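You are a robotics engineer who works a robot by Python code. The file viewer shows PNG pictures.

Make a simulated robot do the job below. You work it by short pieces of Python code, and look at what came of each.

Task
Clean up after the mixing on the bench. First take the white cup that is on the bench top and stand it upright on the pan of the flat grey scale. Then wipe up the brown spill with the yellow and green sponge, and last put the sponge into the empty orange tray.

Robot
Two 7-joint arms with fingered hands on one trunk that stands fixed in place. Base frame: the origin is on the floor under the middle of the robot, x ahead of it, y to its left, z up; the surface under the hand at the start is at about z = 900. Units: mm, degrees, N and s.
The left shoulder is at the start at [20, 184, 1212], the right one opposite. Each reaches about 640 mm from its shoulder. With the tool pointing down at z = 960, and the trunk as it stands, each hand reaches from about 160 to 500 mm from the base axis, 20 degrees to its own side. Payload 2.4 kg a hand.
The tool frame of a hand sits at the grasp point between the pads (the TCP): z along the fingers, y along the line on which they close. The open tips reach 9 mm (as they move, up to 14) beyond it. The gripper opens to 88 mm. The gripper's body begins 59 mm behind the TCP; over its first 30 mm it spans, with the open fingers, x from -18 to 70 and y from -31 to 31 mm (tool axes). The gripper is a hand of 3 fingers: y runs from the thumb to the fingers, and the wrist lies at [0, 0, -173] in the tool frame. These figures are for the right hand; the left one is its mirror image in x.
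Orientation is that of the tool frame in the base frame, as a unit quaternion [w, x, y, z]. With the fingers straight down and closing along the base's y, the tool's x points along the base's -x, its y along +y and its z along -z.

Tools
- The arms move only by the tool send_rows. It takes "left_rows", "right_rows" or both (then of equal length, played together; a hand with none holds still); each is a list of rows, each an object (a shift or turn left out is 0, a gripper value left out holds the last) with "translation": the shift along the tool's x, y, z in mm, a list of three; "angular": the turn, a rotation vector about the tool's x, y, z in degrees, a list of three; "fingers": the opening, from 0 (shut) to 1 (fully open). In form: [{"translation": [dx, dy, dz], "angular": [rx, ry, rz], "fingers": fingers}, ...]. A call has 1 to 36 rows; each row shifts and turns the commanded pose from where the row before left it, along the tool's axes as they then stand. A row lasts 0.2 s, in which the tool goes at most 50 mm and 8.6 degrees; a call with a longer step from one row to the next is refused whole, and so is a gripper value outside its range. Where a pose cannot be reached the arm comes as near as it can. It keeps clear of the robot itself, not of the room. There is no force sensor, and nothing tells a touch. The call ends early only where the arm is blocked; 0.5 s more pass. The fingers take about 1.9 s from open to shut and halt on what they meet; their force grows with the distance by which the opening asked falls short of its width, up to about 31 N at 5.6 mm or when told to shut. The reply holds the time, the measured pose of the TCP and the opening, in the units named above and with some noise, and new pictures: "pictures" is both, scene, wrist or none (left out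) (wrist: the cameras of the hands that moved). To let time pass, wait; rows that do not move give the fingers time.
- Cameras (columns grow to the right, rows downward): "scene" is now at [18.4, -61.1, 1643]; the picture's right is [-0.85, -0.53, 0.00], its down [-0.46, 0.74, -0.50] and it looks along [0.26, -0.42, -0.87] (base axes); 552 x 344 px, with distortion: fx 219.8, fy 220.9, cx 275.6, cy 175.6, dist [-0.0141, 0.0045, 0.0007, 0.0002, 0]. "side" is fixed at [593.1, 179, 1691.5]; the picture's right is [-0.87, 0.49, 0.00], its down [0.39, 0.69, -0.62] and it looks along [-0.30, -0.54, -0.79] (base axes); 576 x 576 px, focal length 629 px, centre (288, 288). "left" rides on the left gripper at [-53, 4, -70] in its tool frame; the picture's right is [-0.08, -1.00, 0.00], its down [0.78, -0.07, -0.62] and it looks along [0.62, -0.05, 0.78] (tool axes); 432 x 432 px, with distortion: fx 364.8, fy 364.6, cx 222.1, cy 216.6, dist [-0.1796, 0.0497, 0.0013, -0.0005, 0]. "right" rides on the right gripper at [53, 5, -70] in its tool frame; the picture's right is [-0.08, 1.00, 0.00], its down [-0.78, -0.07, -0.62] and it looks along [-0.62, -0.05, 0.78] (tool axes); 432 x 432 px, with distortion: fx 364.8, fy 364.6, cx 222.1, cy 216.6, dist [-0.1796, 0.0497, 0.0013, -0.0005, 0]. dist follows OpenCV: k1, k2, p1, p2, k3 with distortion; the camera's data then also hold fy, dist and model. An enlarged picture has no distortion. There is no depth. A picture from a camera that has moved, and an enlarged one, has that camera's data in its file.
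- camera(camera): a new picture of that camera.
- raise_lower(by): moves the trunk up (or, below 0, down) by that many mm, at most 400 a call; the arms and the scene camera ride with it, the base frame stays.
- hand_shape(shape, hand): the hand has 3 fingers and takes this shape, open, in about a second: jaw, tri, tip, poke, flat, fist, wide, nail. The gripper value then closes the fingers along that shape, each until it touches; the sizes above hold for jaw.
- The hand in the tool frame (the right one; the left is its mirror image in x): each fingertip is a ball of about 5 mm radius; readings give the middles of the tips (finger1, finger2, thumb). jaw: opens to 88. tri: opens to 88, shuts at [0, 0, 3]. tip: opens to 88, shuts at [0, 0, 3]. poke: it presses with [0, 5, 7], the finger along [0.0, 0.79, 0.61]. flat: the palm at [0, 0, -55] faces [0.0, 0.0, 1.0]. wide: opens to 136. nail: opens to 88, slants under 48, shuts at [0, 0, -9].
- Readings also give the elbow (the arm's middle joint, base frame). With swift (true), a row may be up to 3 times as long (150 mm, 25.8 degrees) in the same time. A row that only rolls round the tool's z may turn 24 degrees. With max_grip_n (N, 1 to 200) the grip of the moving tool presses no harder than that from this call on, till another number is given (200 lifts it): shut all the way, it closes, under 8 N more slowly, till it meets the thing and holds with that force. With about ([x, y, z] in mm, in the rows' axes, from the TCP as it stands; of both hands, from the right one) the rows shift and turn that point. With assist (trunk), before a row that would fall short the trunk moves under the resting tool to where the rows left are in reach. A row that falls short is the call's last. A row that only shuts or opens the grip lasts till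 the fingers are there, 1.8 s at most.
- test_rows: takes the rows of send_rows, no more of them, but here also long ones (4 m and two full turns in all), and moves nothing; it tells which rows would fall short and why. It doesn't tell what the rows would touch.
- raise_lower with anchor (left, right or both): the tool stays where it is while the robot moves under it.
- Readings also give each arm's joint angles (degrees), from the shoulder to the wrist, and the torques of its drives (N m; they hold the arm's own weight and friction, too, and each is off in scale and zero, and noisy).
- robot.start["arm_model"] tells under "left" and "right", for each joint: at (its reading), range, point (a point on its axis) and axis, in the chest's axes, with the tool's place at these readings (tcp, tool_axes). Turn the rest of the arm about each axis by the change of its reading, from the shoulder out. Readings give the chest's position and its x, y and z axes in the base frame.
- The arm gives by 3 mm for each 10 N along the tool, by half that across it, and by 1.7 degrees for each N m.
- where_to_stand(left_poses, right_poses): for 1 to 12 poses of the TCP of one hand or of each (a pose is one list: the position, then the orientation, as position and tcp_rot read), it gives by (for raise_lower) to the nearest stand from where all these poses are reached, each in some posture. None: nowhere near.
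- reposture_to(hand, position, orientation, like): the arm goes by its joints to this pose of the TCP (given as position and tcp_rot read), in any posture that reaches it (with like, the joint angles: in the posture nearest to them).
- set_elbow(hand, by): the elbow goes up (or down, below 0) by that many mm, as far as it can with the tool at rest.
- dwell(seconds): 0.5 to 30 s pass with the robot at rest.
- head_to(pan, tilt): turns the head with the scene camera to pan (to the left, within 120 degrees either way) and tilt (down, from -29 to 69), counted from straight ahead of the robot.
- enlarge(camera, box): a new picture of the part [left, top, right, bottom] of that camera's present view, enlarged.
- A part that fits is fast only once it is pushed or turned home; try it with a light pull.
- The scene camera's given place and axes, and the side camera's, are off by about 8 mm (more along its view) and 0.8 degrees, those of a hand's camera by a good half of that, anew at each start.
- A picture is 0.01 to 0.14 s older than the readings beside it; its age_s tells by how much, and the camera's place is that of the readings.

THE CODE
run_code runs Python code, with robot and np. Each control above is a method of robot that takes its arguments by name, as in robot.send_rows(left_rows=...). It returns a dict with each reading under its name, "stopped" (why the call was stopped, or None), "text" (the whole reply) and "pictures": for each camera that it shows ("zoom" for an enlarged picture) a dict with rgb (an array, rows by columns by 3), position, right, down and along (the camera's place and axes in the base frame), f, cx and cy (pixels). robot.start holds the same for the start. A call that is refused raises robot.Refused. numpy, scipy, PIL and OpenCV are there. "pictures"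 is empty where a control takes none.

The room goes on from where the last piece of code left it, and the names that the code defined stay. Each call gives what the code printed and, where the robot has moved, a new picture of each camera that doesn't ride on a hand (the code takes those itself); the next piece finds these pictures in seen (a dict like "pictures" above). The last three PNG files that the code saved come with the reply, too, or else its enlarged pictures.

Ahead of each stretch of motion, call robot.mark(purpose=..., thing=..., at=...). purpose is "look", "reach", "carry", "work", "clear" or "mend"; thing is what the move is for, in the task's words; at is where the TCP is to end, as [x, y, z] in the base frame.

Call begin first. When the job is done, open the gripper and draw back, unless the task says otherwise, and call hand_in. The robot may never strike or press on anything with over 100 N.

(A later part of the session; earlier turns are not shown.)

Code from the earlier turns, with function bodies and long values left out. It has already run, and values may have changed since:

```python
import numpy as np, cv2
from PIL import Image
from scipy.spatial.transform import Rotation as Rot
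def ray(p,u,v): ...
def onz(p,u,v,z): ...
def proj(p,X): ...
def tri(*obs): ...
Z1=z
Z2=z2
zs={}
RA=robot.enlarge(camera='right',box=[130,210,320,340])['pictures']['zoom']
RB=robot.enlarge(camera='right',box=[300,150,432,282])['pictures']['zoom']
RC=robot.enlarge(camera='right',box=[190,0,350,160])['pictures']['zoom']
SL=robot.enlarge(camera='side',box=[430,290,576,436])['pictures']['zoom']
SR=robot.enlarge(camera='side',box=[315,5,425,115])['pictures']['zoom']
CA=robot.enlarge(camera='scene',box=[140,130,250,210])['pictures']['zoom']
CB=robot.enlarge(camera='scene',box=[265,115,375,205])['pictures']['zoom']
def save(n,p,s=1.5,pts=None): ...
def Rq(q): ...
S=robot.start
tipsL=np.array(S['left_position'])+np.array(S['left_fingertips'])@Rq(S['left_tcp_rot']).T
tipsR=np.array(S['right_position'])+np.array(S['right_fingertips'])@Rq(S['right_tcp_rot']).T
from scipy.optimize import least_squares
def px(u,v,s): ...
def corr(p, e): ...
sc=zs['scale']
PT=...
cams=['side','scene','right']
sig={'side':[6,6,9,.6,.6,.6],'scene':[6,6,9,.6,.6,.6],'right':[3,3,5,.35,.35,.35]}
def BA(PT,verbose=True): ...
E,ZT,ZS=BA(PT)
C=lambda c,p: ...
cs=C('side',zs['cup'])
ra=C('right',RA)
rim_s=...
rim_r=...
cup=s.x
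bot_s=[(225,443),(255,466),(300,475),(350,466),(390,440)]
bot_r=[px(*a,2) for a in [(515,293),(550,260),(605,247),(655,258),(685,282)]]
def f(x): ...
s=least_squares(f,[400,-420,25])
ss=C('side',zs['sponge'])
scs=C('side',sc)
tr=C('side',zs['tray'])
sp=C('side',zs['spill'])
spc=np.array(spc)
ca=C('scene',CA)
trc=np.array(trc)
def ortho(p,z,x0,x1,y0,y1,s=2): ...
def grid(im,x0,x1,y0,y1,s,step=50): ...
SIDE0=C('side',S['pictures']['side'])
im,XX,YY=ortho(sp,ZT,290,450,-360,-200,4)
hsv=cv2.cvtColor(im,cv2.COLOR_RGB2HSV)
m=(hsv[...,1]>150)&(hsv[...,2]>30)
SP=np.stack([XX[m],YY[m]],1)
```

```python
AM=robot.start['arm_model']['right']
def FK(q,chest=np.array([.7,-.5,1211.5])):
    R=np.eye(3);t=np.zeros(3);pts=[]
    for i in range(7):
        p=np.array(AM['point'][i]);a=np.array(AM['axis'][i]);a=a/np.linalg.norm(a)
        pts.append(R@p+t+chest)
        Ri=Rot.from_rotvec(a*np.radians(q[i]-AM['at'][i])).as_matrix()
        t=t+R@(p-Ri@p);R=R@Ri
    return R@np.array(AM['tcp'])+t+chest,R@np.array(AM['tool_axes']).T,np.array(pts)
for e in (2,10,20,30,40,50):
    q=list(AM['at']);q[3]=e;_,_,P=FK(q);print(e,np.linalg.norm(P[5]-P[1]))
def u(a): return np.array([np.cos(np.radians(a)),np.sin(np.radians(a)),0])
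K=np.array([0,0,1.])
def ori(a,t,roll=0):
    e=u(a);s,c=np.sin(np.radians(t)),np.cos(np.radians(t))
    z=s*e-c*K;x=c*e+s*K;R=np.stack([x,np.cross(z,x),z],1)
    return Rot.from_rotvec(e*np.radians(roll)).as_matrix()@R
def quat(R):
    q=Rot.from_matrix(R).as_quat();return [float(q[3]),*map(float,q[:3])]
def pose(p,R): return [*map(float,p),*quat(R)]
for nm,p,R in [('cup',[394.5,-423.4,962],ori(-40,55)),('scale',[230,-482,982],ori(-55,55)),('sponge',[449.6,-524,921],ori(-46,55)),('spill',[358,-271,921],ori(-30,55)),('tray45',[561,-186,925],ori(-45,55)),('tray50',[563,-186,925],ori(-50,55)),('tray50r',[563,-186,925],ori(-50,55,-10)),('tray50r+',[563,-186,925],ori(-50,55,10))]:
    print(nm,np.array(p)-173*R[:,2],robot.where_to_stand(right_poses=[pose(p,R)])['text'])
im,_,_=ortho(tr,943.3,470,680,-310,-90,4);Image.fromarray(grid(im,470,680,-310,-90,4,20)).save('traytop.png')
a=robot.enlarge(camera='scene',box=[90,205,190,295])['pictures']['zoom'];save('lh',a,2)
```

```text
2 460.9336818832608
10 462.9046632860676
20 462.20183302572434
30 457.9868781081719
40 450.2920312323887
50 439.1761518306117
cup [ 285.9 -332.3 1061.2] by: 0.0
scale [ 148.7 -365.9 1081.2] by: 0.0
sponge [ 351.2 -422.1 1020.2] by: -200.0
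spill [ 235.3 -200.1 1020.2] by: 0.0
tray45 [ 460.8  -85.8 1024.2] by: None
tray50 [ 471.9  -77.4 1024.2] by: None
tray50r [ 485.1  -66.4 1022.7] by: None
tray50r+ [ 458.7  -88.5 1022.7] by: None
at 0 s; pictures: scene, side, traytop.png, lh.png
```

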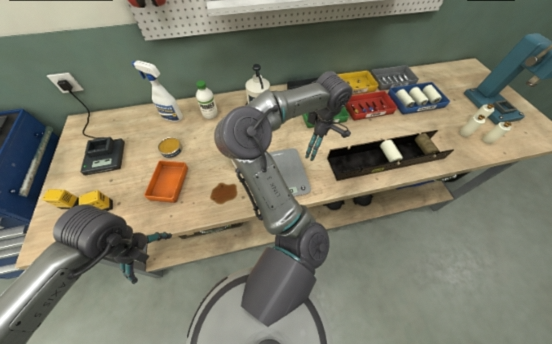

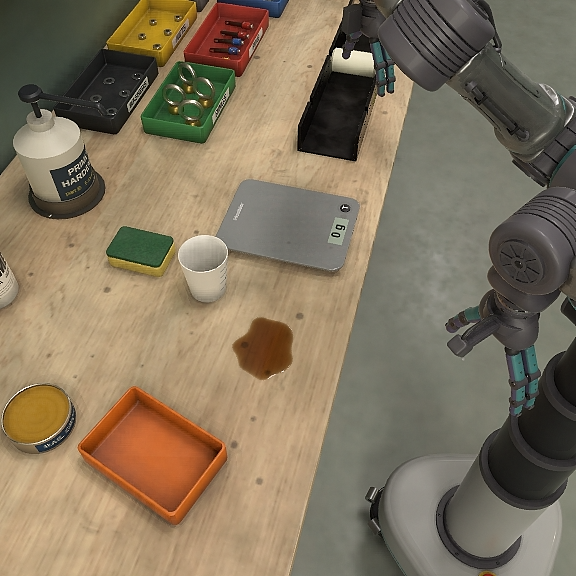

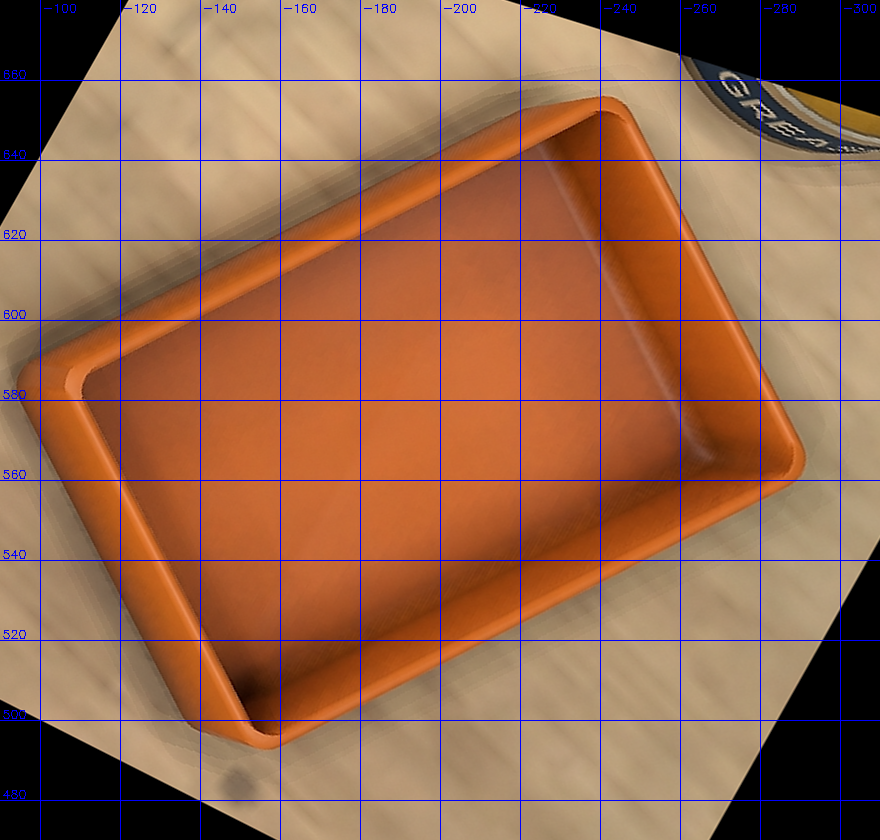

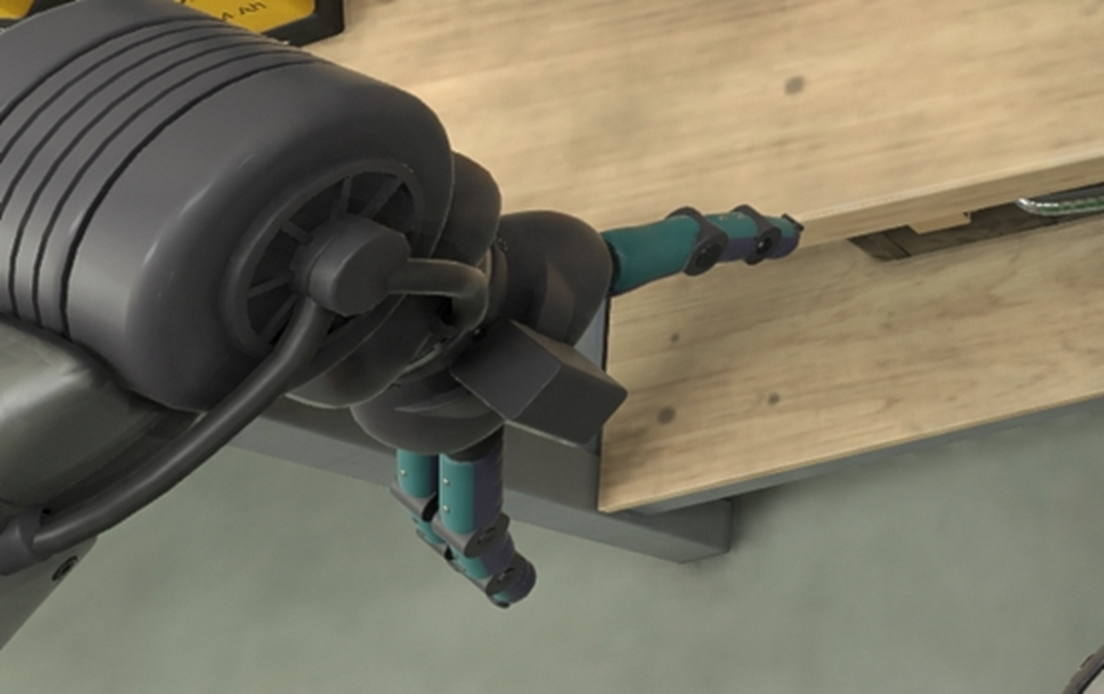

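```python
from scipy.spatial.transform import Slerp
cur={'p':np.array(S['right_position'],float),'R':Rq(S['right_tcp_rot'])}
def rows_from(poses,p0,R0):
    rows=[];p,R=np.array(p0,float),R0
    for it in poses:
        p1,R1=np.array(it[0],float),it[1]
        row={'translation':[float(v) for v in R.T@(p1-p)],'angular':[float(v) for v in np.degrees(Rot.from_matrix(R.T@R1).as_rotvec())]}
        if len(it)>2 and it[2] is not None: row['fingers']=float(it[2])
        rows.append(row);p,R=p1,R1
    return rows
mid=([250,-380,1120],ori(-100,25))
for nm,p,R in [('cup',[394.5,-423.4,962],ori(-40,55)),('sponge',[449.6,-524,921],ori(-46,55)),('tray45',[561,-186,925],ori(-45,55)),('tray40',[558,-190,925],ori(-40,55))]:
    print(nm,robot.test_rows(right_rows=rows_from([mid,([330,-360,1060],ori(-40,50)),(p,R)],cur['p'],cur['R']))['text'])
for d in range(0,70,10):
    p=np.array([561-d,-186,925]);R=ori(-45,55);w=p-173*R[:,2]
    print(d,np.linalg.norm(w[:2]-[20.4,-184.7]),robot.where_to_stand(right_poses=[pose(p,R)])['text'])
```

```text
cup every row is in reach
right fingertips at the last pose, as now bent (base frame): [[368.0, -466.0, 967.0], [361.0, -460.0, 954.0], [428.0, -387.0, 961.0]]
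sponge every row is in reach
right fingertips at the last pose, as now bent (base frame): [[419.0, -564.0, 926.0], [413.0, -557.0, 913.0], [487.0, -491.0, 920.0]]
tray45 right hand would fall short: row 3 (row 3: the arm is stretched; short by 26.0 mm and 1.0 degrees; the last pose is in reach with the trunk moved by -100.0 mm; with assist the robot looks for a place from which the rows are in reach)
right fingertips at the last pose, as now bent (base frame): [[531.0, -226.0, 930.0], [525.0, -220.0, 917.0], [597.0, -153.0, 924.0]]
tray40 right hand would fall short: row 3 (row 3: joint 7 at its end (1 is at the shoulder); short by 12.0 mm and 0.0 degrees; the last pose is in reach with the trunk moved by -50.0 mm; with assist the robot looks for a place from which the rows are in reach)
right fingertips at the last pose, as now bent (base frame): [[532.0, -233.0, 930.0], [525.0, -227.0, 917.0], [591.0, -153.0, 924.0]]
0 451.3634598927317 by: None
10 441.61193562494725 by: None
20 431.8717754687003 by: -200.0
30 422.1437660401518 by: -200.0
40 412.4287671424452 by: -200.0
50 402.7277203356037 by: -200.0
60 393.0416587167156 by: -200.0
at 0 s; pictures: scene, side
```

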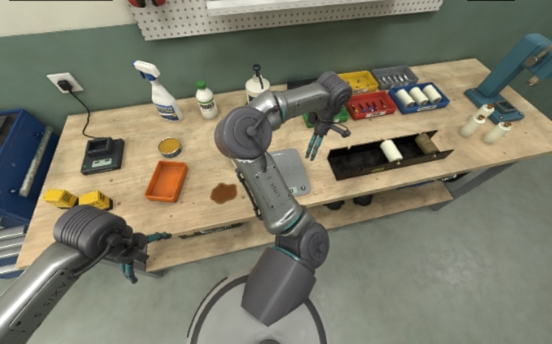

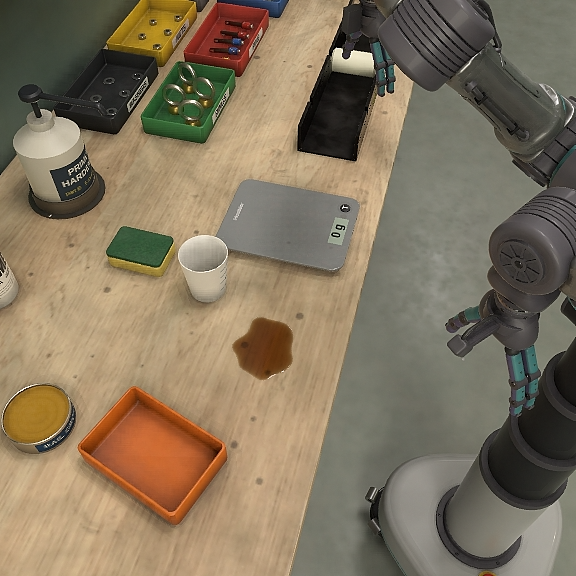

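```python
RNG=np.array(AM['range'])
def IK(p,R,q0,dz=0,w=None,lim=False,elb=None):
    ch=np.array([.7,-.5,1211.5+dz]);q0=np.array(q0,float)
    def f(q):
        t,Rr,P=FK(q,ch)
        r=list(t-p)+list(np.degrees(Rot.from_matrix(R.T@Rr).as_rotvec())*3)+list((q-q0)*.003)
        if elb is not None: r.append((swivel(P)-elb)*.5)
        return r
    s=least_squares(f,q0,bounds=(RNG[:,0]-(0 if lim else 400),RNG[:,1]+(0 if lim else 400)))
    t,Rr,P=FK(s.x,ch);return s.x,np.linalg.norm(t-p),P
def swivel(P):
    n=P[5]-P[1];n/=np.linalg.norm(n);e=P[3]-P[1];e=e-n*(e@n)
    up=K-n*(n@K);up/=np.linalg.norm(up);rt=np.cross(n,up)
    return np.degrees(np.arctan2(e@rt,e@up))
q0=np.array(S['right_joint angles']);print('start swivel',swivel(FK(q0)[2]))
keys=[('cup',[394.5,-423.4,962],ori(-40,50)),('scale',[230,-482,982],ori(-55,50)),('sponge',[449.6,-524,921],ori(-46,52)),('spill',[358,-271,921],ori(-40,52)),('tray45',[561,-186,925],ori(-45,52))]
for sw in (-30,0,30,60,90):
    q=q0.copy();q,_,_=IK(np.array(mid[0]),mid[1],q,-130);q,_,_=IK(np.array([330,-360,1060]),ori(-40,50),q,-130)
    print('swivel',sw)
    for nm,p,R in keys:
        q,e,P=IK(np.array(p),R,q,-130,elb=sw);print('  ',nm,q,round(e,1),P[3])
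```

```text
start swivel -58.065013487142686
swivel -30
   cup [ 131.2   -1.4  -40.4  108.1  -31.4   21.3 -210.2] 0.0 [ 213.7 -195.8 1224.7]
   scale [ 142.5    5.2  -61.2  133.2  -34.1   36.9 -218.5] 0.0 [ 174.3 -229.2 1261.4]
   sponge [ 110.6   18.6  -38.6   65.2  -69.2    8.2 -169. ] 0.0 [ 234.9 -276.7 1140.7]
   spill [ 134.9  -26.3  -15.2  131.    25.    29.7 -239. ] 0.0 [ 192.3  -84.9 1217.4]
   tray45 [  97.3  -19.5  -27.5   31.7  155.7   45.1 -368.7] 0.0 [ 251.  -116.1 1088. ]
swivel 0
   cup [ 143.6   18.5  -23.3  108.1   24.9   19.5 -286.7] 0.0 [ 172.5 -270.3 1247.5]
   scale [ 165.1   20.   -52.1  133.2    0.4   27.9 -270.2] 0.0 [  91.9 -285.8 1288.1]
   sponge [ 118.5   32.4  -16.2   65.3   69.2    8.6 -332.7] 0.0 [ 206.6 -318.9 1154.3]
   spill [ 138.4   -0.2    0.2  131.    44.7   46.5 -276.6] 0.0 [ 198.9 -183.7 1243.2]
   tray45 [  99.1  -12.     1.9   31.7  121.3   50.7 -360.2] 0.0 [ 255.5 -134.4 1093. ]
swivel 30
   cup [ 150.8   41.    -7.9  108.1   48.2   35.5 -330.9] 0.0 [ 130.1 -344.2 1224.7]
   scale [ 188.4   37.   -49.3  133.2   34.5   37.3 -321.5] 0.0 [  11.1 -344.6 1261.3]
   sponge [ 119.8   47.8    8.7   65.3   66.    24.3 -355.2] 0.0 [ 175.4 -359.2 1140.7]
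   spill [ 134.7   25.8   15.7  131.    47.1   67.  -299.9] 0.0 [ 193.5 -282.5 1217.4]
   tray45 [  96.9   -4.5   30.5   31.7   90.9   58.8 -357.4] 0.0 [ 258.9 -152.8 1088. ]
swivel 60
   cup [ 149.3   64.3   12.3  108.1   48.4   54.5 -354.4] 0.0 [  98.  -397.8 1162.4]
   scale [ 218.6   53.4  -57.1  133.2   45.5   56.  -351.3] 0.0 [ -46.5 -389.9 1188.3]
   sponge [ 287.8  118.4 -135.6   65.2   54.6   38.9 -371. ] 0.0 [ 149.6 -386.5 1103.7]
   spill [ 299.3  130.8 -140.1  130.9   41.1   86.7 -320.6] 0.0 [ 177.4 -355.  1146.9]
   tray45 [ 271.4  179.  -120.5   31.6   62.9   67.  -359.6] 0.0 [ 260.2 -166.3 1074.1]
swivel 90
   cup [  84.4   80.7   94.3  108.1   40.8   72.3 -374.3] 0.0 [  84.8 -416.5 1077.3]
   scale [  87.   117.2   95.2  133.2   44.5   76.2 -373.1] 0.0 [ -65.5 -409.4 1088.5]
   sponge [  73.9   66.4  100.9   65.2   40.8   51.3 -386.8] 0.0 [ 136.3 -393.7 1053.4]
   spill [  77.1   61.1   89.8  130.9   28.4  102.9 -343.6] 0.0 [ 155.3 -381.6 1050.7]
   tray45 [  83.9    3.2   88.6   31.7   36.2   73.4 -365.3] 0.0 [ 259.4 -171.9 1055.7]
at 0 s; pictures: none, as the robot has not moved
```

```python
sl=C('side',SL);sr=C('side',SR);cb=C('scene',CB)
def onx(p,uu,vv,x):
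    o,d=ray(p,uu,vv);return o+d*(x-o[0])/d[0]
PL=np.array(S['left_position']);RL=Rq(S['left_tcp_rot']);PR=np.array(S['right_position']);RR=Rq(S['right_tcp_rot'])
for n,(a,b),x in [('Lf pip',(490,559),290.5),('Lf dip',(490,667),290.5),('Lf base',(485,358),283.2),('Lth pip',(190,173),283),('Lth dip',(130,200),283)]:
    print(n,RL.T@(onx(sl,*px(a,b,1.5),x)-PL))
for n,(a,b),x in [('Rf pip',(479,486),124.5),('Rf dip',(492,620),124.5),('Rf base',(462,278),117.3),('Rth pip',(263,266),117.5),('Rth dip',(231,346),117.5)]:
    print(n,RR.T@(onx(sr,*px(a,b,1.5),x)-PR))
BZ=robot.enlarge(camera='scene',box=[295,85,355,145])['pictures']['zoom'];save('bz',BZ,2)
BS=robot.enlarge(camera='side',box=[320,0,416,96])['pictures']['zoom'];save('bs',BS,1.5)
```

```text
Lf pip [-15.5  38.5 -36.2]
Lf dip [-15.5  46.6 -16.6]
Lf base [ -8.3  19.9 -59. ]
Lth pip [ -8.  -37.4 -34. ]
Lth dip [ -8.  -46.2 -15.6]
Rf pip [-15.   40.7 -33.9]
Rf dip [-15.   48.7 -13. ]
Rf base [ -7.8  20.4 -59. ]
Rth pip [ -8.  -36.  -32.6]
Rth dip [ -8.  -43.8 -13.2]
at 0 s; pictures: bz.png, bs.png
```

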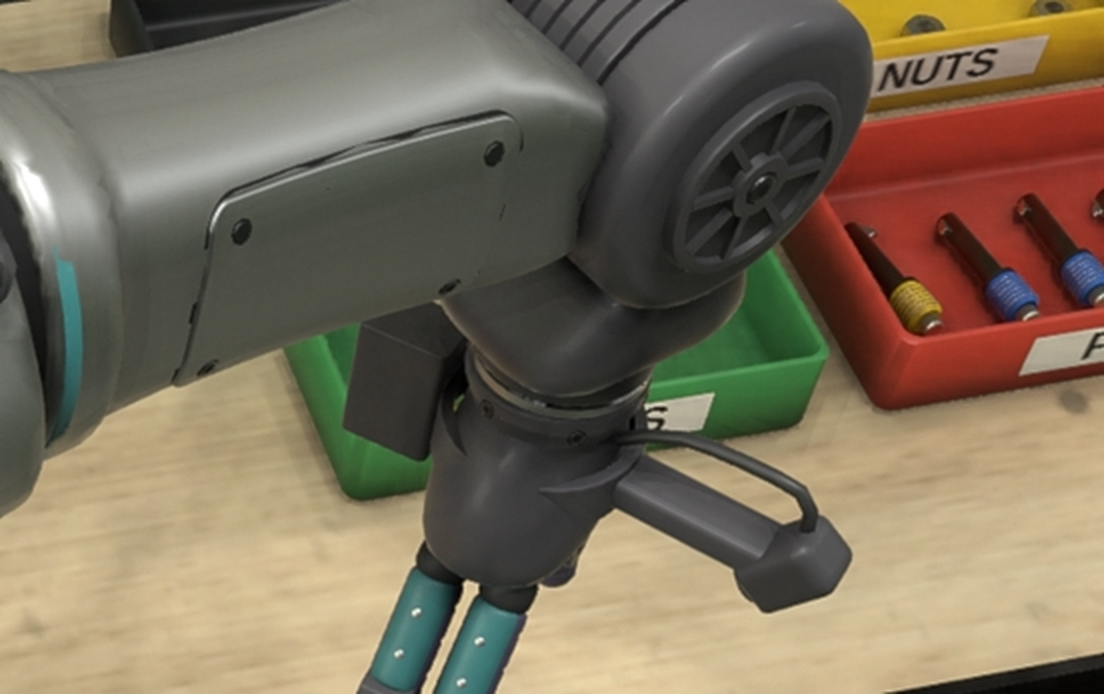

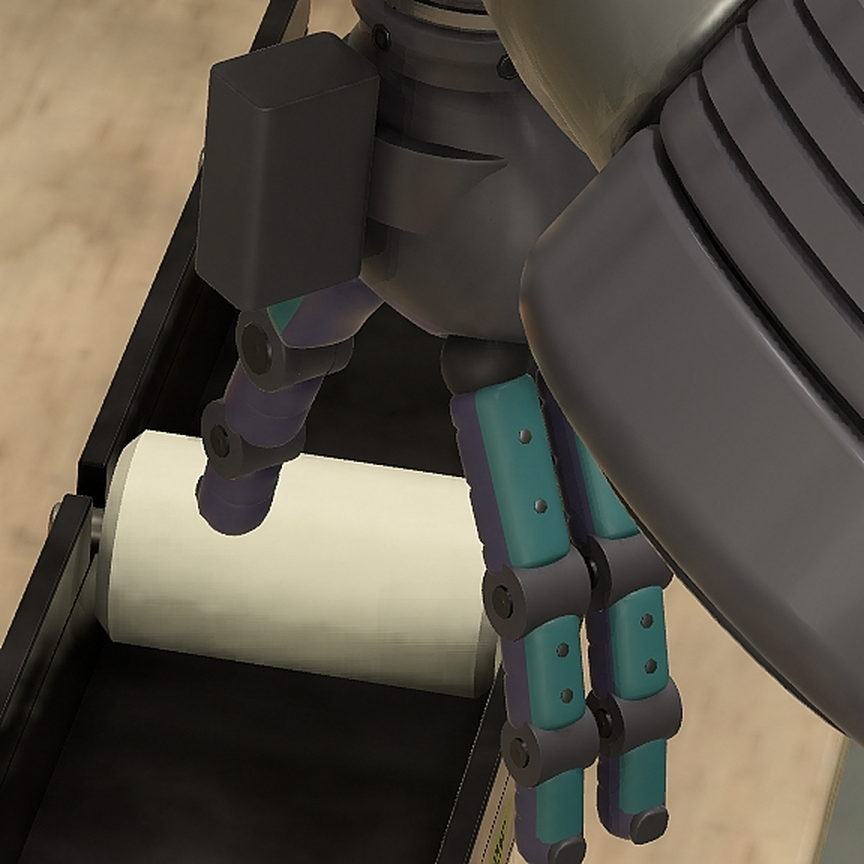

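```python
bs=C('side',BS);bz=C('scene',BZ)
for a,b in [((248,312),(343,427)),((266,108),(362,322)),((360,275),(418,460))]:
    X,e=tri((bs,*px(*a,1.5)),(bz,*px(*b,2)));print('box',RR.T@(X-PR),e)
Rc=ori(-45,60)
gc=np.array([394.5,-423.4,ZT+50])-3*u(-45)
pre=gc-105*u(-45)+85*K
print(gc,pre)
for sw in (15,30,45):
    q,e,P=IK(pre,Rc,[130,30,0,110,50,40,20],0,elb=sw);print('sw',sw,q,e,P[3])
    q1=q.copy()
    for s in np.linspace(0,1,9):
        t,Rr,P=FK(q0+(q1-q0)*s);print('    ',t,Rr[:,2].round(2).tolist(),P[3])
    for nm,p,R,dz in [('cup',gc,Rc,0),('scale',[227,-478.5,ZS+50],Rc,0),('back',[210,-460,ZS+125],Rc,0),('sponge',[449.6,-524,921],ori(-46,52),-130),('spill',[358,-271,921],ori(-46,52),-130),('spillnear',[320,-265,921],ori(-46,52),-130),('spillnear2',[375,-215,921],ori(-46,52),-130),('tray',[561,-186,925],ori(-46,52),-130)]:
        q,e,P=IK(np.array(p),R,q,dz,elb=sw);print('  ',nm,q,round(e,1),P[3])
```

```text
box [-40.4   6.4 -69.2] [0.0, 0.0]
box [-40.3   6.7 -99.5] [0.0, 0.0]
box [-21.8   7.2 -70. ] [0.0, 0.0]
[ 392.4 -421.3  952.9] [ 318.1 -347.  1037.9]
sw 15 [133.5  25.8  -4.8 137.   27.5  72.5  79.8] 0.00022258739128022583 [ 194.  -290.7 1340.5]
     [ 109.7 -452.  1184.9] [0.0, 0.0, -1.0] [ 191.1 -245.8 1370. ]
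     [ 182.4 -448.2 1140.6] [0.33, 0.06, -0.94] [ 192.2 -255.  1365. ]
     [ 247.4 -436.2 1115.9] [0.61, 0.08, -0.79] [ 193.2 -263.  1359.9]
     [ 298.5 -423.8 1104.9] [0.81, 0.04, -0.59] [ 194.2 -269.8 1354.9]
     [ 332.7 -414.3 1099.1] [0.91, -0.07, -0.4] [ 194.9 -275.4 1350.5]
     [ 350.  -406.2 1091.2] [0.93, -0.23, -0.29] [ 195.3 -280.2 1346.7]
     [ 351.9 -395.2 1077.3] [0.87, -0.41, -0.28] [ 195.4 -284.1 1343.7]
     [ 340.6 -376.4 1058. ] [0.76, -0.54, -0.36] [ 195.  -287.5 1341.6]
     [ 318.1 -347.  1037.9] [0.61, -0.61, -0.5] [ 194.  -290.7 1340.5]
   cup [108.7  35.9   2.2  97.6  19.4  55.9  72.9] 0.0 [ 213.  -324.1 1249.2]
   scale [147.2  64.5 -41.5 124.  -16.6  67.1  72.5] 0.0 [  84.2 -408.1 1274.5]
   back [170.6  48.6 -59.2 140.8 -15.   63.4  72. ] 0.0 [  56.6 -379.1 1348.9]
   sponge [120.2  40.   -4.4  65.3  70.   16.5  13.8] 0.0 [ 190.8 -340.  1150.8]
   spill [136.4  11.1   9.6 128.1  55.9  57.6  70. ] 0.0 [ 201.6 -226.4 1234.5]
   spillnear [138.3  10.2  10.4 138.6  53.4  62.6  78.2] 0.0 [ 196.8 -222.6 1241.1]
   spillnear2 [133.3   2.   18.5 120.6  69.3  58.7  66.3] 0.0 [ 211.5 -184.7 1228. ]
   tray [ 97.   -8.7  16.   28.4 106.8  56.    0.6] 0.0 [ 257.2 -141.5 1085.4]
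sw 30 [134.   39.2   1.5 137.   26.4  79.   66.6] 0.0002192946405304117 [ 172.3 -335.5 1321.9]
     [ 109.7 -452.  1184.9] [0.0, 0.0, -1.0] [ 191.1 -245.8 1370. ]
     [ 180.1 -445.7 1133.8] [0.34, 0.09, -0.93] [ 190.7 -261.7 1363.4]
     [ 243.5 -431.6 1105. ] [0.63, 0.14, -0.76] [ 189.7 -276.  1356.4]
     [ 293.6 -418.7 1092.4] [0.84, 0.09, -0.54] [ 188.3 -288.8 1349.2]
     [ 327.2 -410.3 1087. ] [0.94, -0.04, -0.34] [ 186.4 -300.1 1342.3]
     [ 344.1 -404.3 1080.5] [0.95, -0.23, -0.23] [ 184.  -310.1 1336. ]
     [ 346.4 -395.1 1068.8] [0.88, -0.42, -0.23] [ 180.9 -319.1 1330.5]
     [ 336.8 -376.9 1053. ] [0.76, -0.56, -0.33] [ 177.1 -327.5 1325.7]
     [ 318.1 -347.  1037.9] [0.61, -0.61, -0.5] [ 172.3 -335.5 1321.9]
   cup [106.7  46.6  13.9  97.6  17.   59.5  59.8] 0.0 [ 189.5 -354.3 1235.8]
   scale [174.4  72.9 -59.1 124.  -16.7  63.2  58.1] 0.0 [  38.5 -420.  1259.1]
   back [190.4  54.7 -68.6 140.8 -11.2  60.1  55.9] 0.0 [   8.4 -394.1 1329.8]
   sponge [ 299.8  132.2 -171.2   65.2   66.1   24.3    4.7] 0.0 [ 175.3 -359.1 1140.6]
   spill [ 313.1  156.3 -161.9  128.1   54.2   69.    61.1] 0.0 [ 199.6 -273.5 1215.5]
   spillnear [ 314.9  156.6 -162.2  138.5   52.6   74.2   68.9] 0.0 [ 195.7 -272.4 1221.2]
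   spillnear2 [ 308.4  166.4 -152.6  120.6   65.1   71.1   60.5] 0.0 [ 219.2 -229.1 1209.7]
   tray [ 275.5  185.5 -149.5   28.2   91.9   59.8    1.2] 0.0 [ 258.3 -148.7 1081.9]
sw 45 [132.1  52.6   9.5 137.   23.8  85.1  53.5] 0.0002144616447259024 [ 148.  -372.2 1292.2]
     [ 109.7 -452.  1184.9] [0.0, 0.0, -1.0] [ 191.1 -245.8 1370. ]
     [ 177.6 -442.3 1125.9] [0.35, 0.13, -0.93] [ 189.8 -268.4 1360.8]
     [ 239.2 -424.5 1091.7] [0.64, 0.2, -0.74] [ 187.3 -288.7 1350.6]
     [ 288.5 -409.3 1076.8] [0.85, 0.15, -0.5] [ 183.6 -306.8 1339.8]
     [ 321.8 -400.9 1071.3] [0.96, -0.0, -0.29] [ 178.8 -322.8 1329.1]
     [ 338.7 -396.5 1066.4] [0.96, -0.22, -0.18] [ 172.9 -337.  1318.8]
     [ 341.4 -389.5 1057.8] [0.88, -0.43, -0.19] [ 165.9 -349.8 1309.2]
     [ 333.4 -373.9 1046.6] [0.75, -0.58, -0.31] [ 157.7 -361.4 1300.3]
     [ 318.1 -347.  1037.9] [0.61, -0.61, -0.5] [ 148.  -372.2 1292.2]
   cup [100.2  56.7  29.3  97.6  13.8  62.6  46.9] 0.0 [ 164.1 -377.8 1214.4]
   scale [ 42.  104.2  82.8 124.  -15.7  59.4  43.1] 0.0 [  -4.6 -422.9 1234.5]
   back [ 34.4 121.8  97.5 140.7  -6.3  57.9  39.2] 0.0 [ -35.7 -401.6 1299.5]
   sponge [116.3  55.2  24.3  65.3  60.7  31.8  -3.2] 0.0 [ 161.3 -375.  1124.7]
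   spill [127.2  35.7  28.5 128.1  50.9  80.   52.4] 0.0 [ 194.9 -314.1 1185.4]
   spillnear [128.9  35.9  27.2 138.5  50.1  85.5  59.8] 0.0 [ 191.3 -315.3 1189.8]
   spillnear2 [121.2  24.1  38.  120.6  59.9  83.   54.2] 0.0 [ 223.4 -267.9 1180.8]
   tray [93.4 -2.7 44.8 28.4 77.7 63.6  0.9] 0.0 [ 259.3 -155.2 1077.4]
at 0 s; pictures: none, as the robot has not moved
```

```python
Rc=ori(-53,58)
gc=np.array([394.5,-423.4,ZT+50])-3*u(-53)
pre=gc-95*u(-53)+78*K
qp,e,P=IK(pre,Rc,[130,30,0,110,30,70,70],0,elb=12);print(qp,e)
for s in np.linspace(0,1,9):
    t,Rr,P=FK(q0+(qp-q0)*s);print('    ',t,Rr[:,2].round(2).tolist())
robot.mark(purpose='reach',thing='white cup',at=[float(v) for v in gc])
r=robot.reposture_to(hand='right',position=[float(v) for v in pre],orientation=quat(Rc),like=[float(v) for v in qp])
print(r['text'])
cur={'p':pre.copy(),'R':Rc.copy()}
W1=robot.camera(camera='right')['pictures']['right']
w1=C('right',W1)
def circ(c,r_,z,n=24): return [[c[0]+r_*np.cos(a),c[1]+r_*np.sin(a),z] for a in np.linspace(0,2*np.pi,n,endpoint=False)]
save('w1',w1,2,circ(cup,cup[3],cup[2])+circ(cup,27.9,ZT)+list(spc))
```

```text
[130.6  18.7  -1.1 128.6  42.6  65.   80.1] 6.765401012107614e-05
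     [ 109.7 -452.  1184.9] [0.0, 0.0, -1.0]
     [ 192.8 -453.6 1144.4] [0.35, 0.02, -0.94]
     [ 266.7 -444.5 1124.2] [0.64, 0.03, -0.77]
     [ 323.8 -433.7 1117.5] [0.83, -0.02, -0.55]
     [ 360.8 -425.4 1114.2] [0.92, -0.14, -0.36]
     [ 378.1 -418.1 1105.5] [0.92, -0.32, -0.24]
     [ 377.9 -406.3 1086.9] [0.83, -0.5, -0.24]
     [ 362.9 -383.4 1059.9] [0.69, -0.63, -0.35]
     [ 335.5 -345.1 1030.9] [0.51, -0.68, -0.53]
t: 3.7
left_position: [275.3, -2.7, 1178.6]
left_tcp_rot: [0.002, 0.0, 1.0, 0.001]
left_opening: 88.2
left_shape: jaw
left_fingertips: [[-8.1, 48.6, 2.8], [8.2, 48.6, 2.9], [-0.1, -49.3, 3.2]]
left_joint angles: [129.4, 12.2, 77.7, 96.2, 128.0, 84.3, -12.3]
left_joint torques: [5.66, 1.64, 2.24, -1.37, 0.0, 0.05, -0.05]
left_elbow: [208.7, 211.2, 1359.8]
right_position: [336.2, -345.0, 1031.1]
right_tcp_rot: [0.218, 0.782, -0.391, 0.434]
right_opening: 87.9
right_shape: jaw
right_fingertips: [[8.7, 48.9, 4.6], [-7.8, 49.2, 3.3], [0.0, -50.7, 3.2]]
right_joint angles: [130.5, 19.7, -0.4, 128.3, 42.8, 65.6, 78.8]
right_joint torques: [5.55, -0.82, 0.16, -0.27, -0.08, 0.29, 0.04]
right_elbow: [204.0, -267.1, 1337.0]
trunk travel left (down, up): [-425.0, 405.0]
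chest position: [0.6, -0.8, 1211.4]
chest axes: [[1.0, 0.0, -0.0002], [0.0, 1.0, 0.0003], [0.0002, -0.0003, 1.0]]
head pan, tilt: [-58.0, 60.1]
at 4 s; pictures: scene, side, w1.png
```

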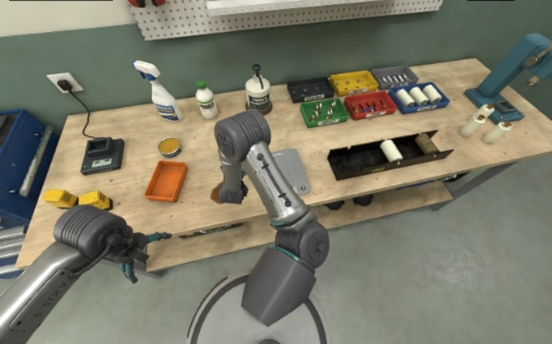

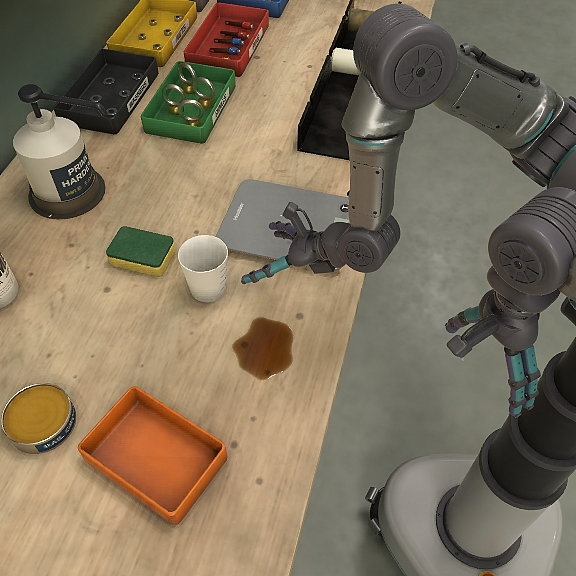

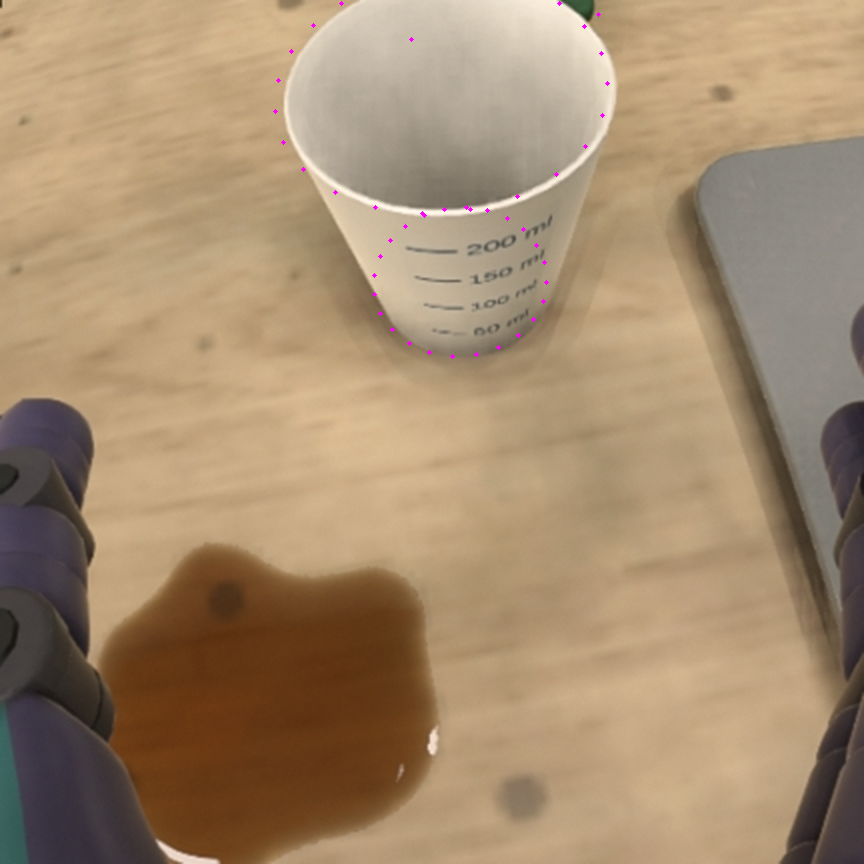

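```python
PT['k1'][2].append(('right',W1,*px(227,600,2)))
PT['k3'][2].append(('right',W1,*px(521,796,2)))
PT['k4'][2].append(('right',W1,*px(722,93,2)))
def tips(r): return np.array(r['right_position'])+np.array(r['right_fingertips'])@Rq(r['right_tcp_rot']).T
t1=tips(r)
S1=robot.enlarge(camera='side',box=[225,190,335,300])['pictures']['zoom']
E,ZT,ZS=BA(PT)
save('s1',C('side',S1),1.5,t1)
def fitcup(extra):
    cs=C('side',zs['cup']);ra=C('right',RA)
    def f(x):
        rr=[]
        for p,pts in [(cs,rim_s),(ra,rim_r)]+extra:
            for uu,v in pts: rr.append(np.linalg.norm(onz(p,uu,v,x[2])[:2]-x[:2])-x[3])
        return rr
    s=least_squares(f,[400,-420,990,35]);print('rim',s.x,np.round(s.fun,1));return s.x
rim_w=[px(*a,2) for a in [(284,102),(305,42),(350,2),(592,25),(616,85),(598,148),(530,199),(445,216),(360,201),(305,162)]]
cup=fitcup([(C('right',W1),rim_w)])
save('w1',C('right',W1),2,circ(cup,cup[3],cup[2])+circ(cup,27.9,ZT)+list(t1))
```

```text
cost 11.497081390733898 125 table 902.0440986583576 1.9046785376103967 scale 920.6673608244452 1.9123543433991874
side [-0.36, -3.38, 7.52, 0.1, 0.25, 0.12]
scene [4.83, 1.1, -15.13, 1.5, 0.81, -0.05]
right [0.0, -1.38, 7.76, 0.01, -0.22, -0.54]
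k1 [ 392.8 -301.5  902.1] [1.5 0.9 1.9]
k2 [ 385.2 -243.3  902.1] [1.5 1.1 1.9]
k3 [ 295.5 -306.3  902. ] [1.1 0.9 1.9]
k4 [ 360.4 -545.3  902. ] [1.3 1.4 1.9]
k5 [ 534.9 -500.9  902. ] [2.  1.7 1.9]
T [ 120.  -452.4  923.3] [0.9 1.  2.3]
d1 [ 145.4 -443.3  920.6] [0.9 1.  1.9]
d2 [ 128.7 -426.4  920.7] [0.9 1.  1.9]
d3 [ 170.7 -384.1  920.7] [0.9 0.9 1.9]
d4 [ 187.5 -401.   920.7] [0.9 0.9 1.9]
hex [ 282.2 -537.2  920.7] [1.2 1.2 1.9]
lf1 [ 283.1   46.7 1176.1] [1.2 1.1 1.4]
lf2 [ 267.2   46.9 1175.7] [1.2 1.1 1.4]
lt [ 275.   -53.1 1176.3] [1.1 1.3 1.5]
rf1 [ 101.4 -403.1 1180.1] [1.1 1.2 1.2]
rf2 [ 117.2 -402.5 1180.7] [1.1 1.1 1.1]
rt [ 109.2 -502.2 1181. ] [1.2 1.3 1.2]
rim [ 394.3 -424.4  986.4   37. ] [-0.7 -0.5  0.3 -0.5 -0.6 -0.3 -0.   1.   0.5 -0.   0.2 -0.2 -0.   0.5
 -0.  -0.5 -0.7 -0.6  0.  -0.  -0.1 -0.1 -0.3  0.4  1.   0.6  0.   0.5
  0.4  0.1 -0.2 -0.3]
at 4 s; pictures: s1.png, w1.png
```

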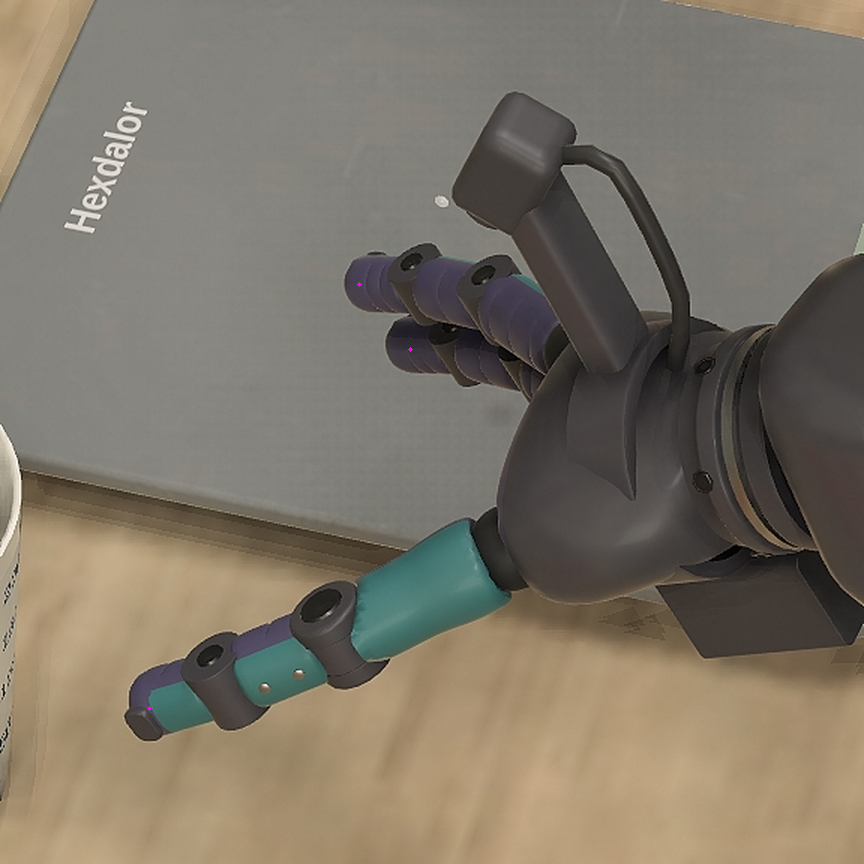

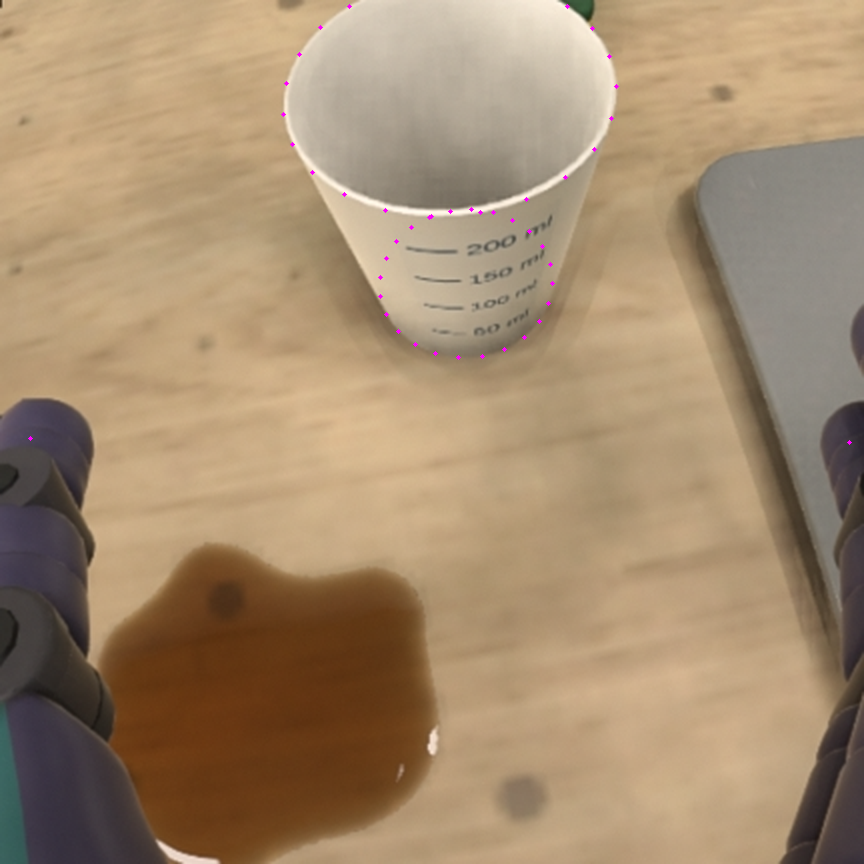

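```python
from scipy.interpolate import CubicSpline, BSpline
def bez(ctrl,n=400):
    c=np.array(ctrl,float);k=min(3,len(c)-1)
    kn=np.r_[np.zeros(k),np.linspace(0,1,len(c)-k+1),np.ones(k)]
    return BSpline(kn,c,k)(np.linspace(0,1,n))
def timed(path,vmax=35,a0=10,a1=6,nmin=1):
    # sample a dense path into rows: speed up by a0, slow down by a1 (mm per row per row)
    s=np.r_[0,np.cumsum(np.linalg.norm(np.diff(path,axis=0),axis=1))];L=s[-1]
    v=np.minimum(vmax,np.minimum(np.sqrt(2*a0*(s+.3)),np.sqrt(2*a1*(L-s+.3))))
    t=np.r_[0,np.cumsum(np.diff(s)/(.5*(v[1:]+v[:-1])))]
    n=max(nmin,int(np.ceil(t[-1])));tt=np.linspace(0,t[-1],n+1)[1:];ss=np.interp(tt,t,s)
    return np.stack([np.interp(ss,s,path[:,i]) for i in range(3)],1),ss/L
def seg(ctrl,R0,R1=None,f0=None,f1=None,win=(0,1),fwin=(0,1),**kw):
    P,fr=timed(bez(ctrl),**kw);out=[]
    sl_=Slerp([0,1],Rot.from_matrix([R0,R0 if R1 is None else R1]))
    for p,x in zip(P,fr):
        y=np.clip((x-win[0])/(win[1]-win[0]),0,1)
        f=None if f1 is None else f0+(f1-f0)*np.clip((x-fwin[0])/(fwin[1]-fwin[0]),0,1)
        out.append((p,sl_(y).as_matrix(),f))
    return out
def brief(r):
    R=Rq(r['right_tcp_rot'])
    print('t',r['t'],'stopped',r['stopped'],'pos',r['right_position'],'err',np.array(r['right_position'])-cur['p'],'ang err',np.degrees(Rot.from_matrix(R@cur['R'].T).as_rotvec()),'open',r['right_opening'])
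    print(' q',r['right_joint angles'],'tau',r['right_joint torques'],'elbow',r['right_elbow'],'chest',r['chest position'],'tips',r['right_fingertips'])
def test(poses): print(len(poses),robot.test_rows(right_rows=rows_from(poses,cur['p'],cur['R']))['text'])
def go(poses,**kw):
    global last
    r=robot.send_rows(right_rows=rows_from(poses,cur['p'],cur['R']),**kw)
    cur['p'],cur['R']=np.array(poses[-1][0],float),poses[-1][1];last=r;brief(r)
    if r['stopped']: print(r['text'])
    return r
gc=np.array([cup[0],cup[1],ZT+50])-3*u(-53)+0.7*Rc[:,1]
P1=seg([cur['p'],gc-60*u(-53)+32*K,gc-25*u(-53)+8*K,gc],Rc,vmax=28,a0=9,a1=5)
test(P1)
robot.mark(purpose='reach',thing='white cup',at=[float(v) for v in gc])
r=go(P1,pictures='wrist')
if not r['stopped']:
    Wg=r['pictures']['right']
    r=go([(gc,Rc,0.0)],max_grip_n=8,pictures='wrist')
    Wh=r['pictures']['right']
    Image.fromarray(np.hstack([Wg['rgb'],Wh['rgb']])).save('g.png')
    S2=robot.enlarge(camera='side',box=[160,200,280,320])['pictures']['zoom'];save('s2',C('side',S2),1.5,circ(cup,cup[3],cup[2])+circ(cup,27.9,ZT))
```

```text
9 every row is in reach
right fingertips at the last pose, as now bent (base frame): [[357.0, -458.0, 956.0], [352.0, -451.0, 943.0], [433.0, -394.0, 950.0]]
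t 5.9 stopped None pos [392.9, -422.7, 951.4] err [ 1.  -0.3 -0.6] ang err [-0.1  0.  -0.2] open 87.9
 q [108.0, 27.3, -1.8, 94.0, 34.1, 50.8, 75.6] tau [6.73, -0.53, 0.1, -0.9, -0.01, 0.18, 0.0] elbow [230.0, -295.9, 1251.9] chest [0.8, -0.5, 1211.4] tips [[8.7, 48.9, 4.6], [-7.8, 49.2, 3.3], [0.0, -50.7, 3.2]]
t 9.8 stopped None pos [392.7, -422.6, 951.4] err [ 0.8 -0.2 -0.6] ang err [-0.1  0.  -0.2] open 0.0
 q [108.1, 27.3, -1.8, 94.1, 34.1, 50.9, 75.7] tau [6.89, -1.02, 0.16, -0.89, -0.01, 0.22, 0.03] elbow [230.3, -293.8, 1254.3] chest [0.7, -0.5, 1211.4] tips [[7.6, 2.1, 4.5], [-7.9, 1.6, 4.1], [0.3, -5.3, 3.6]]
at 10 s; pictures: scene, side, g.png, s2.png
```

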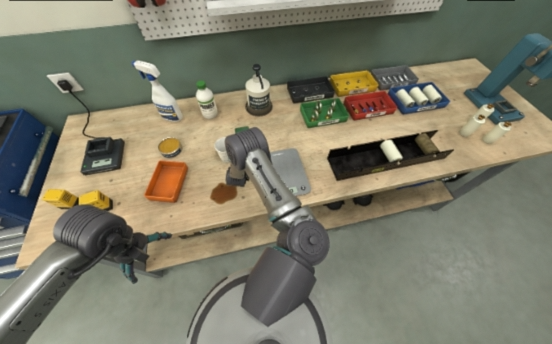

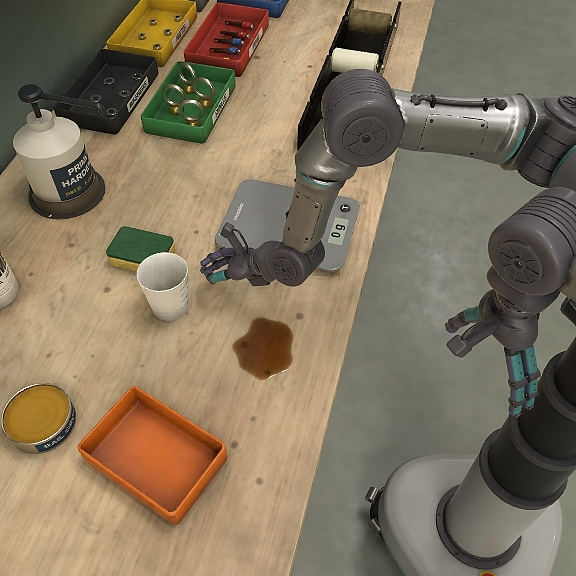

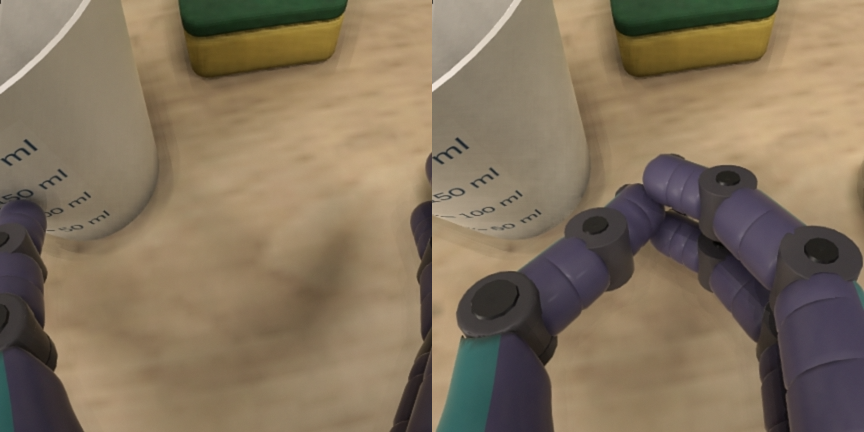

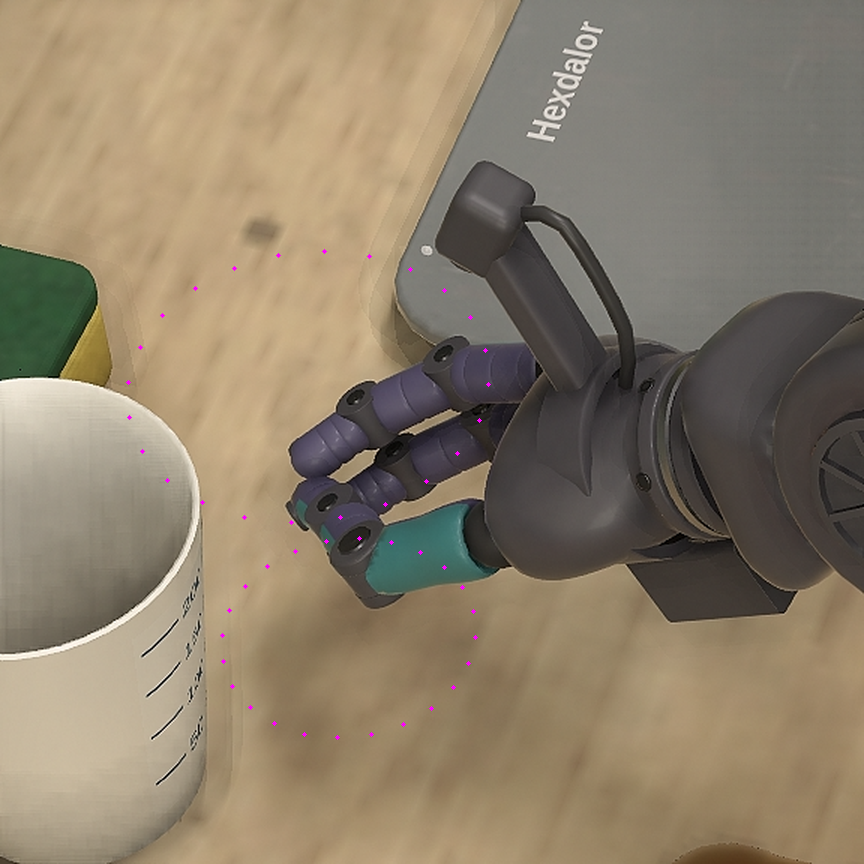

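```python
S3=robot.enlarge(camera='side',box=[100,215,215,330])['pictures']['zoom'];s3=C('side',S3)
save('s3',s3,1.5)
C3=robot.enlarge(camera='scene',box=[200,115,270,175])['pictures']['zoom'];save('c3',C('scene',C3),2)
save('wh',C('right',Wh),2)
```

```text
at 10 s; pictures: s3.png, c3.png, wh.png
```

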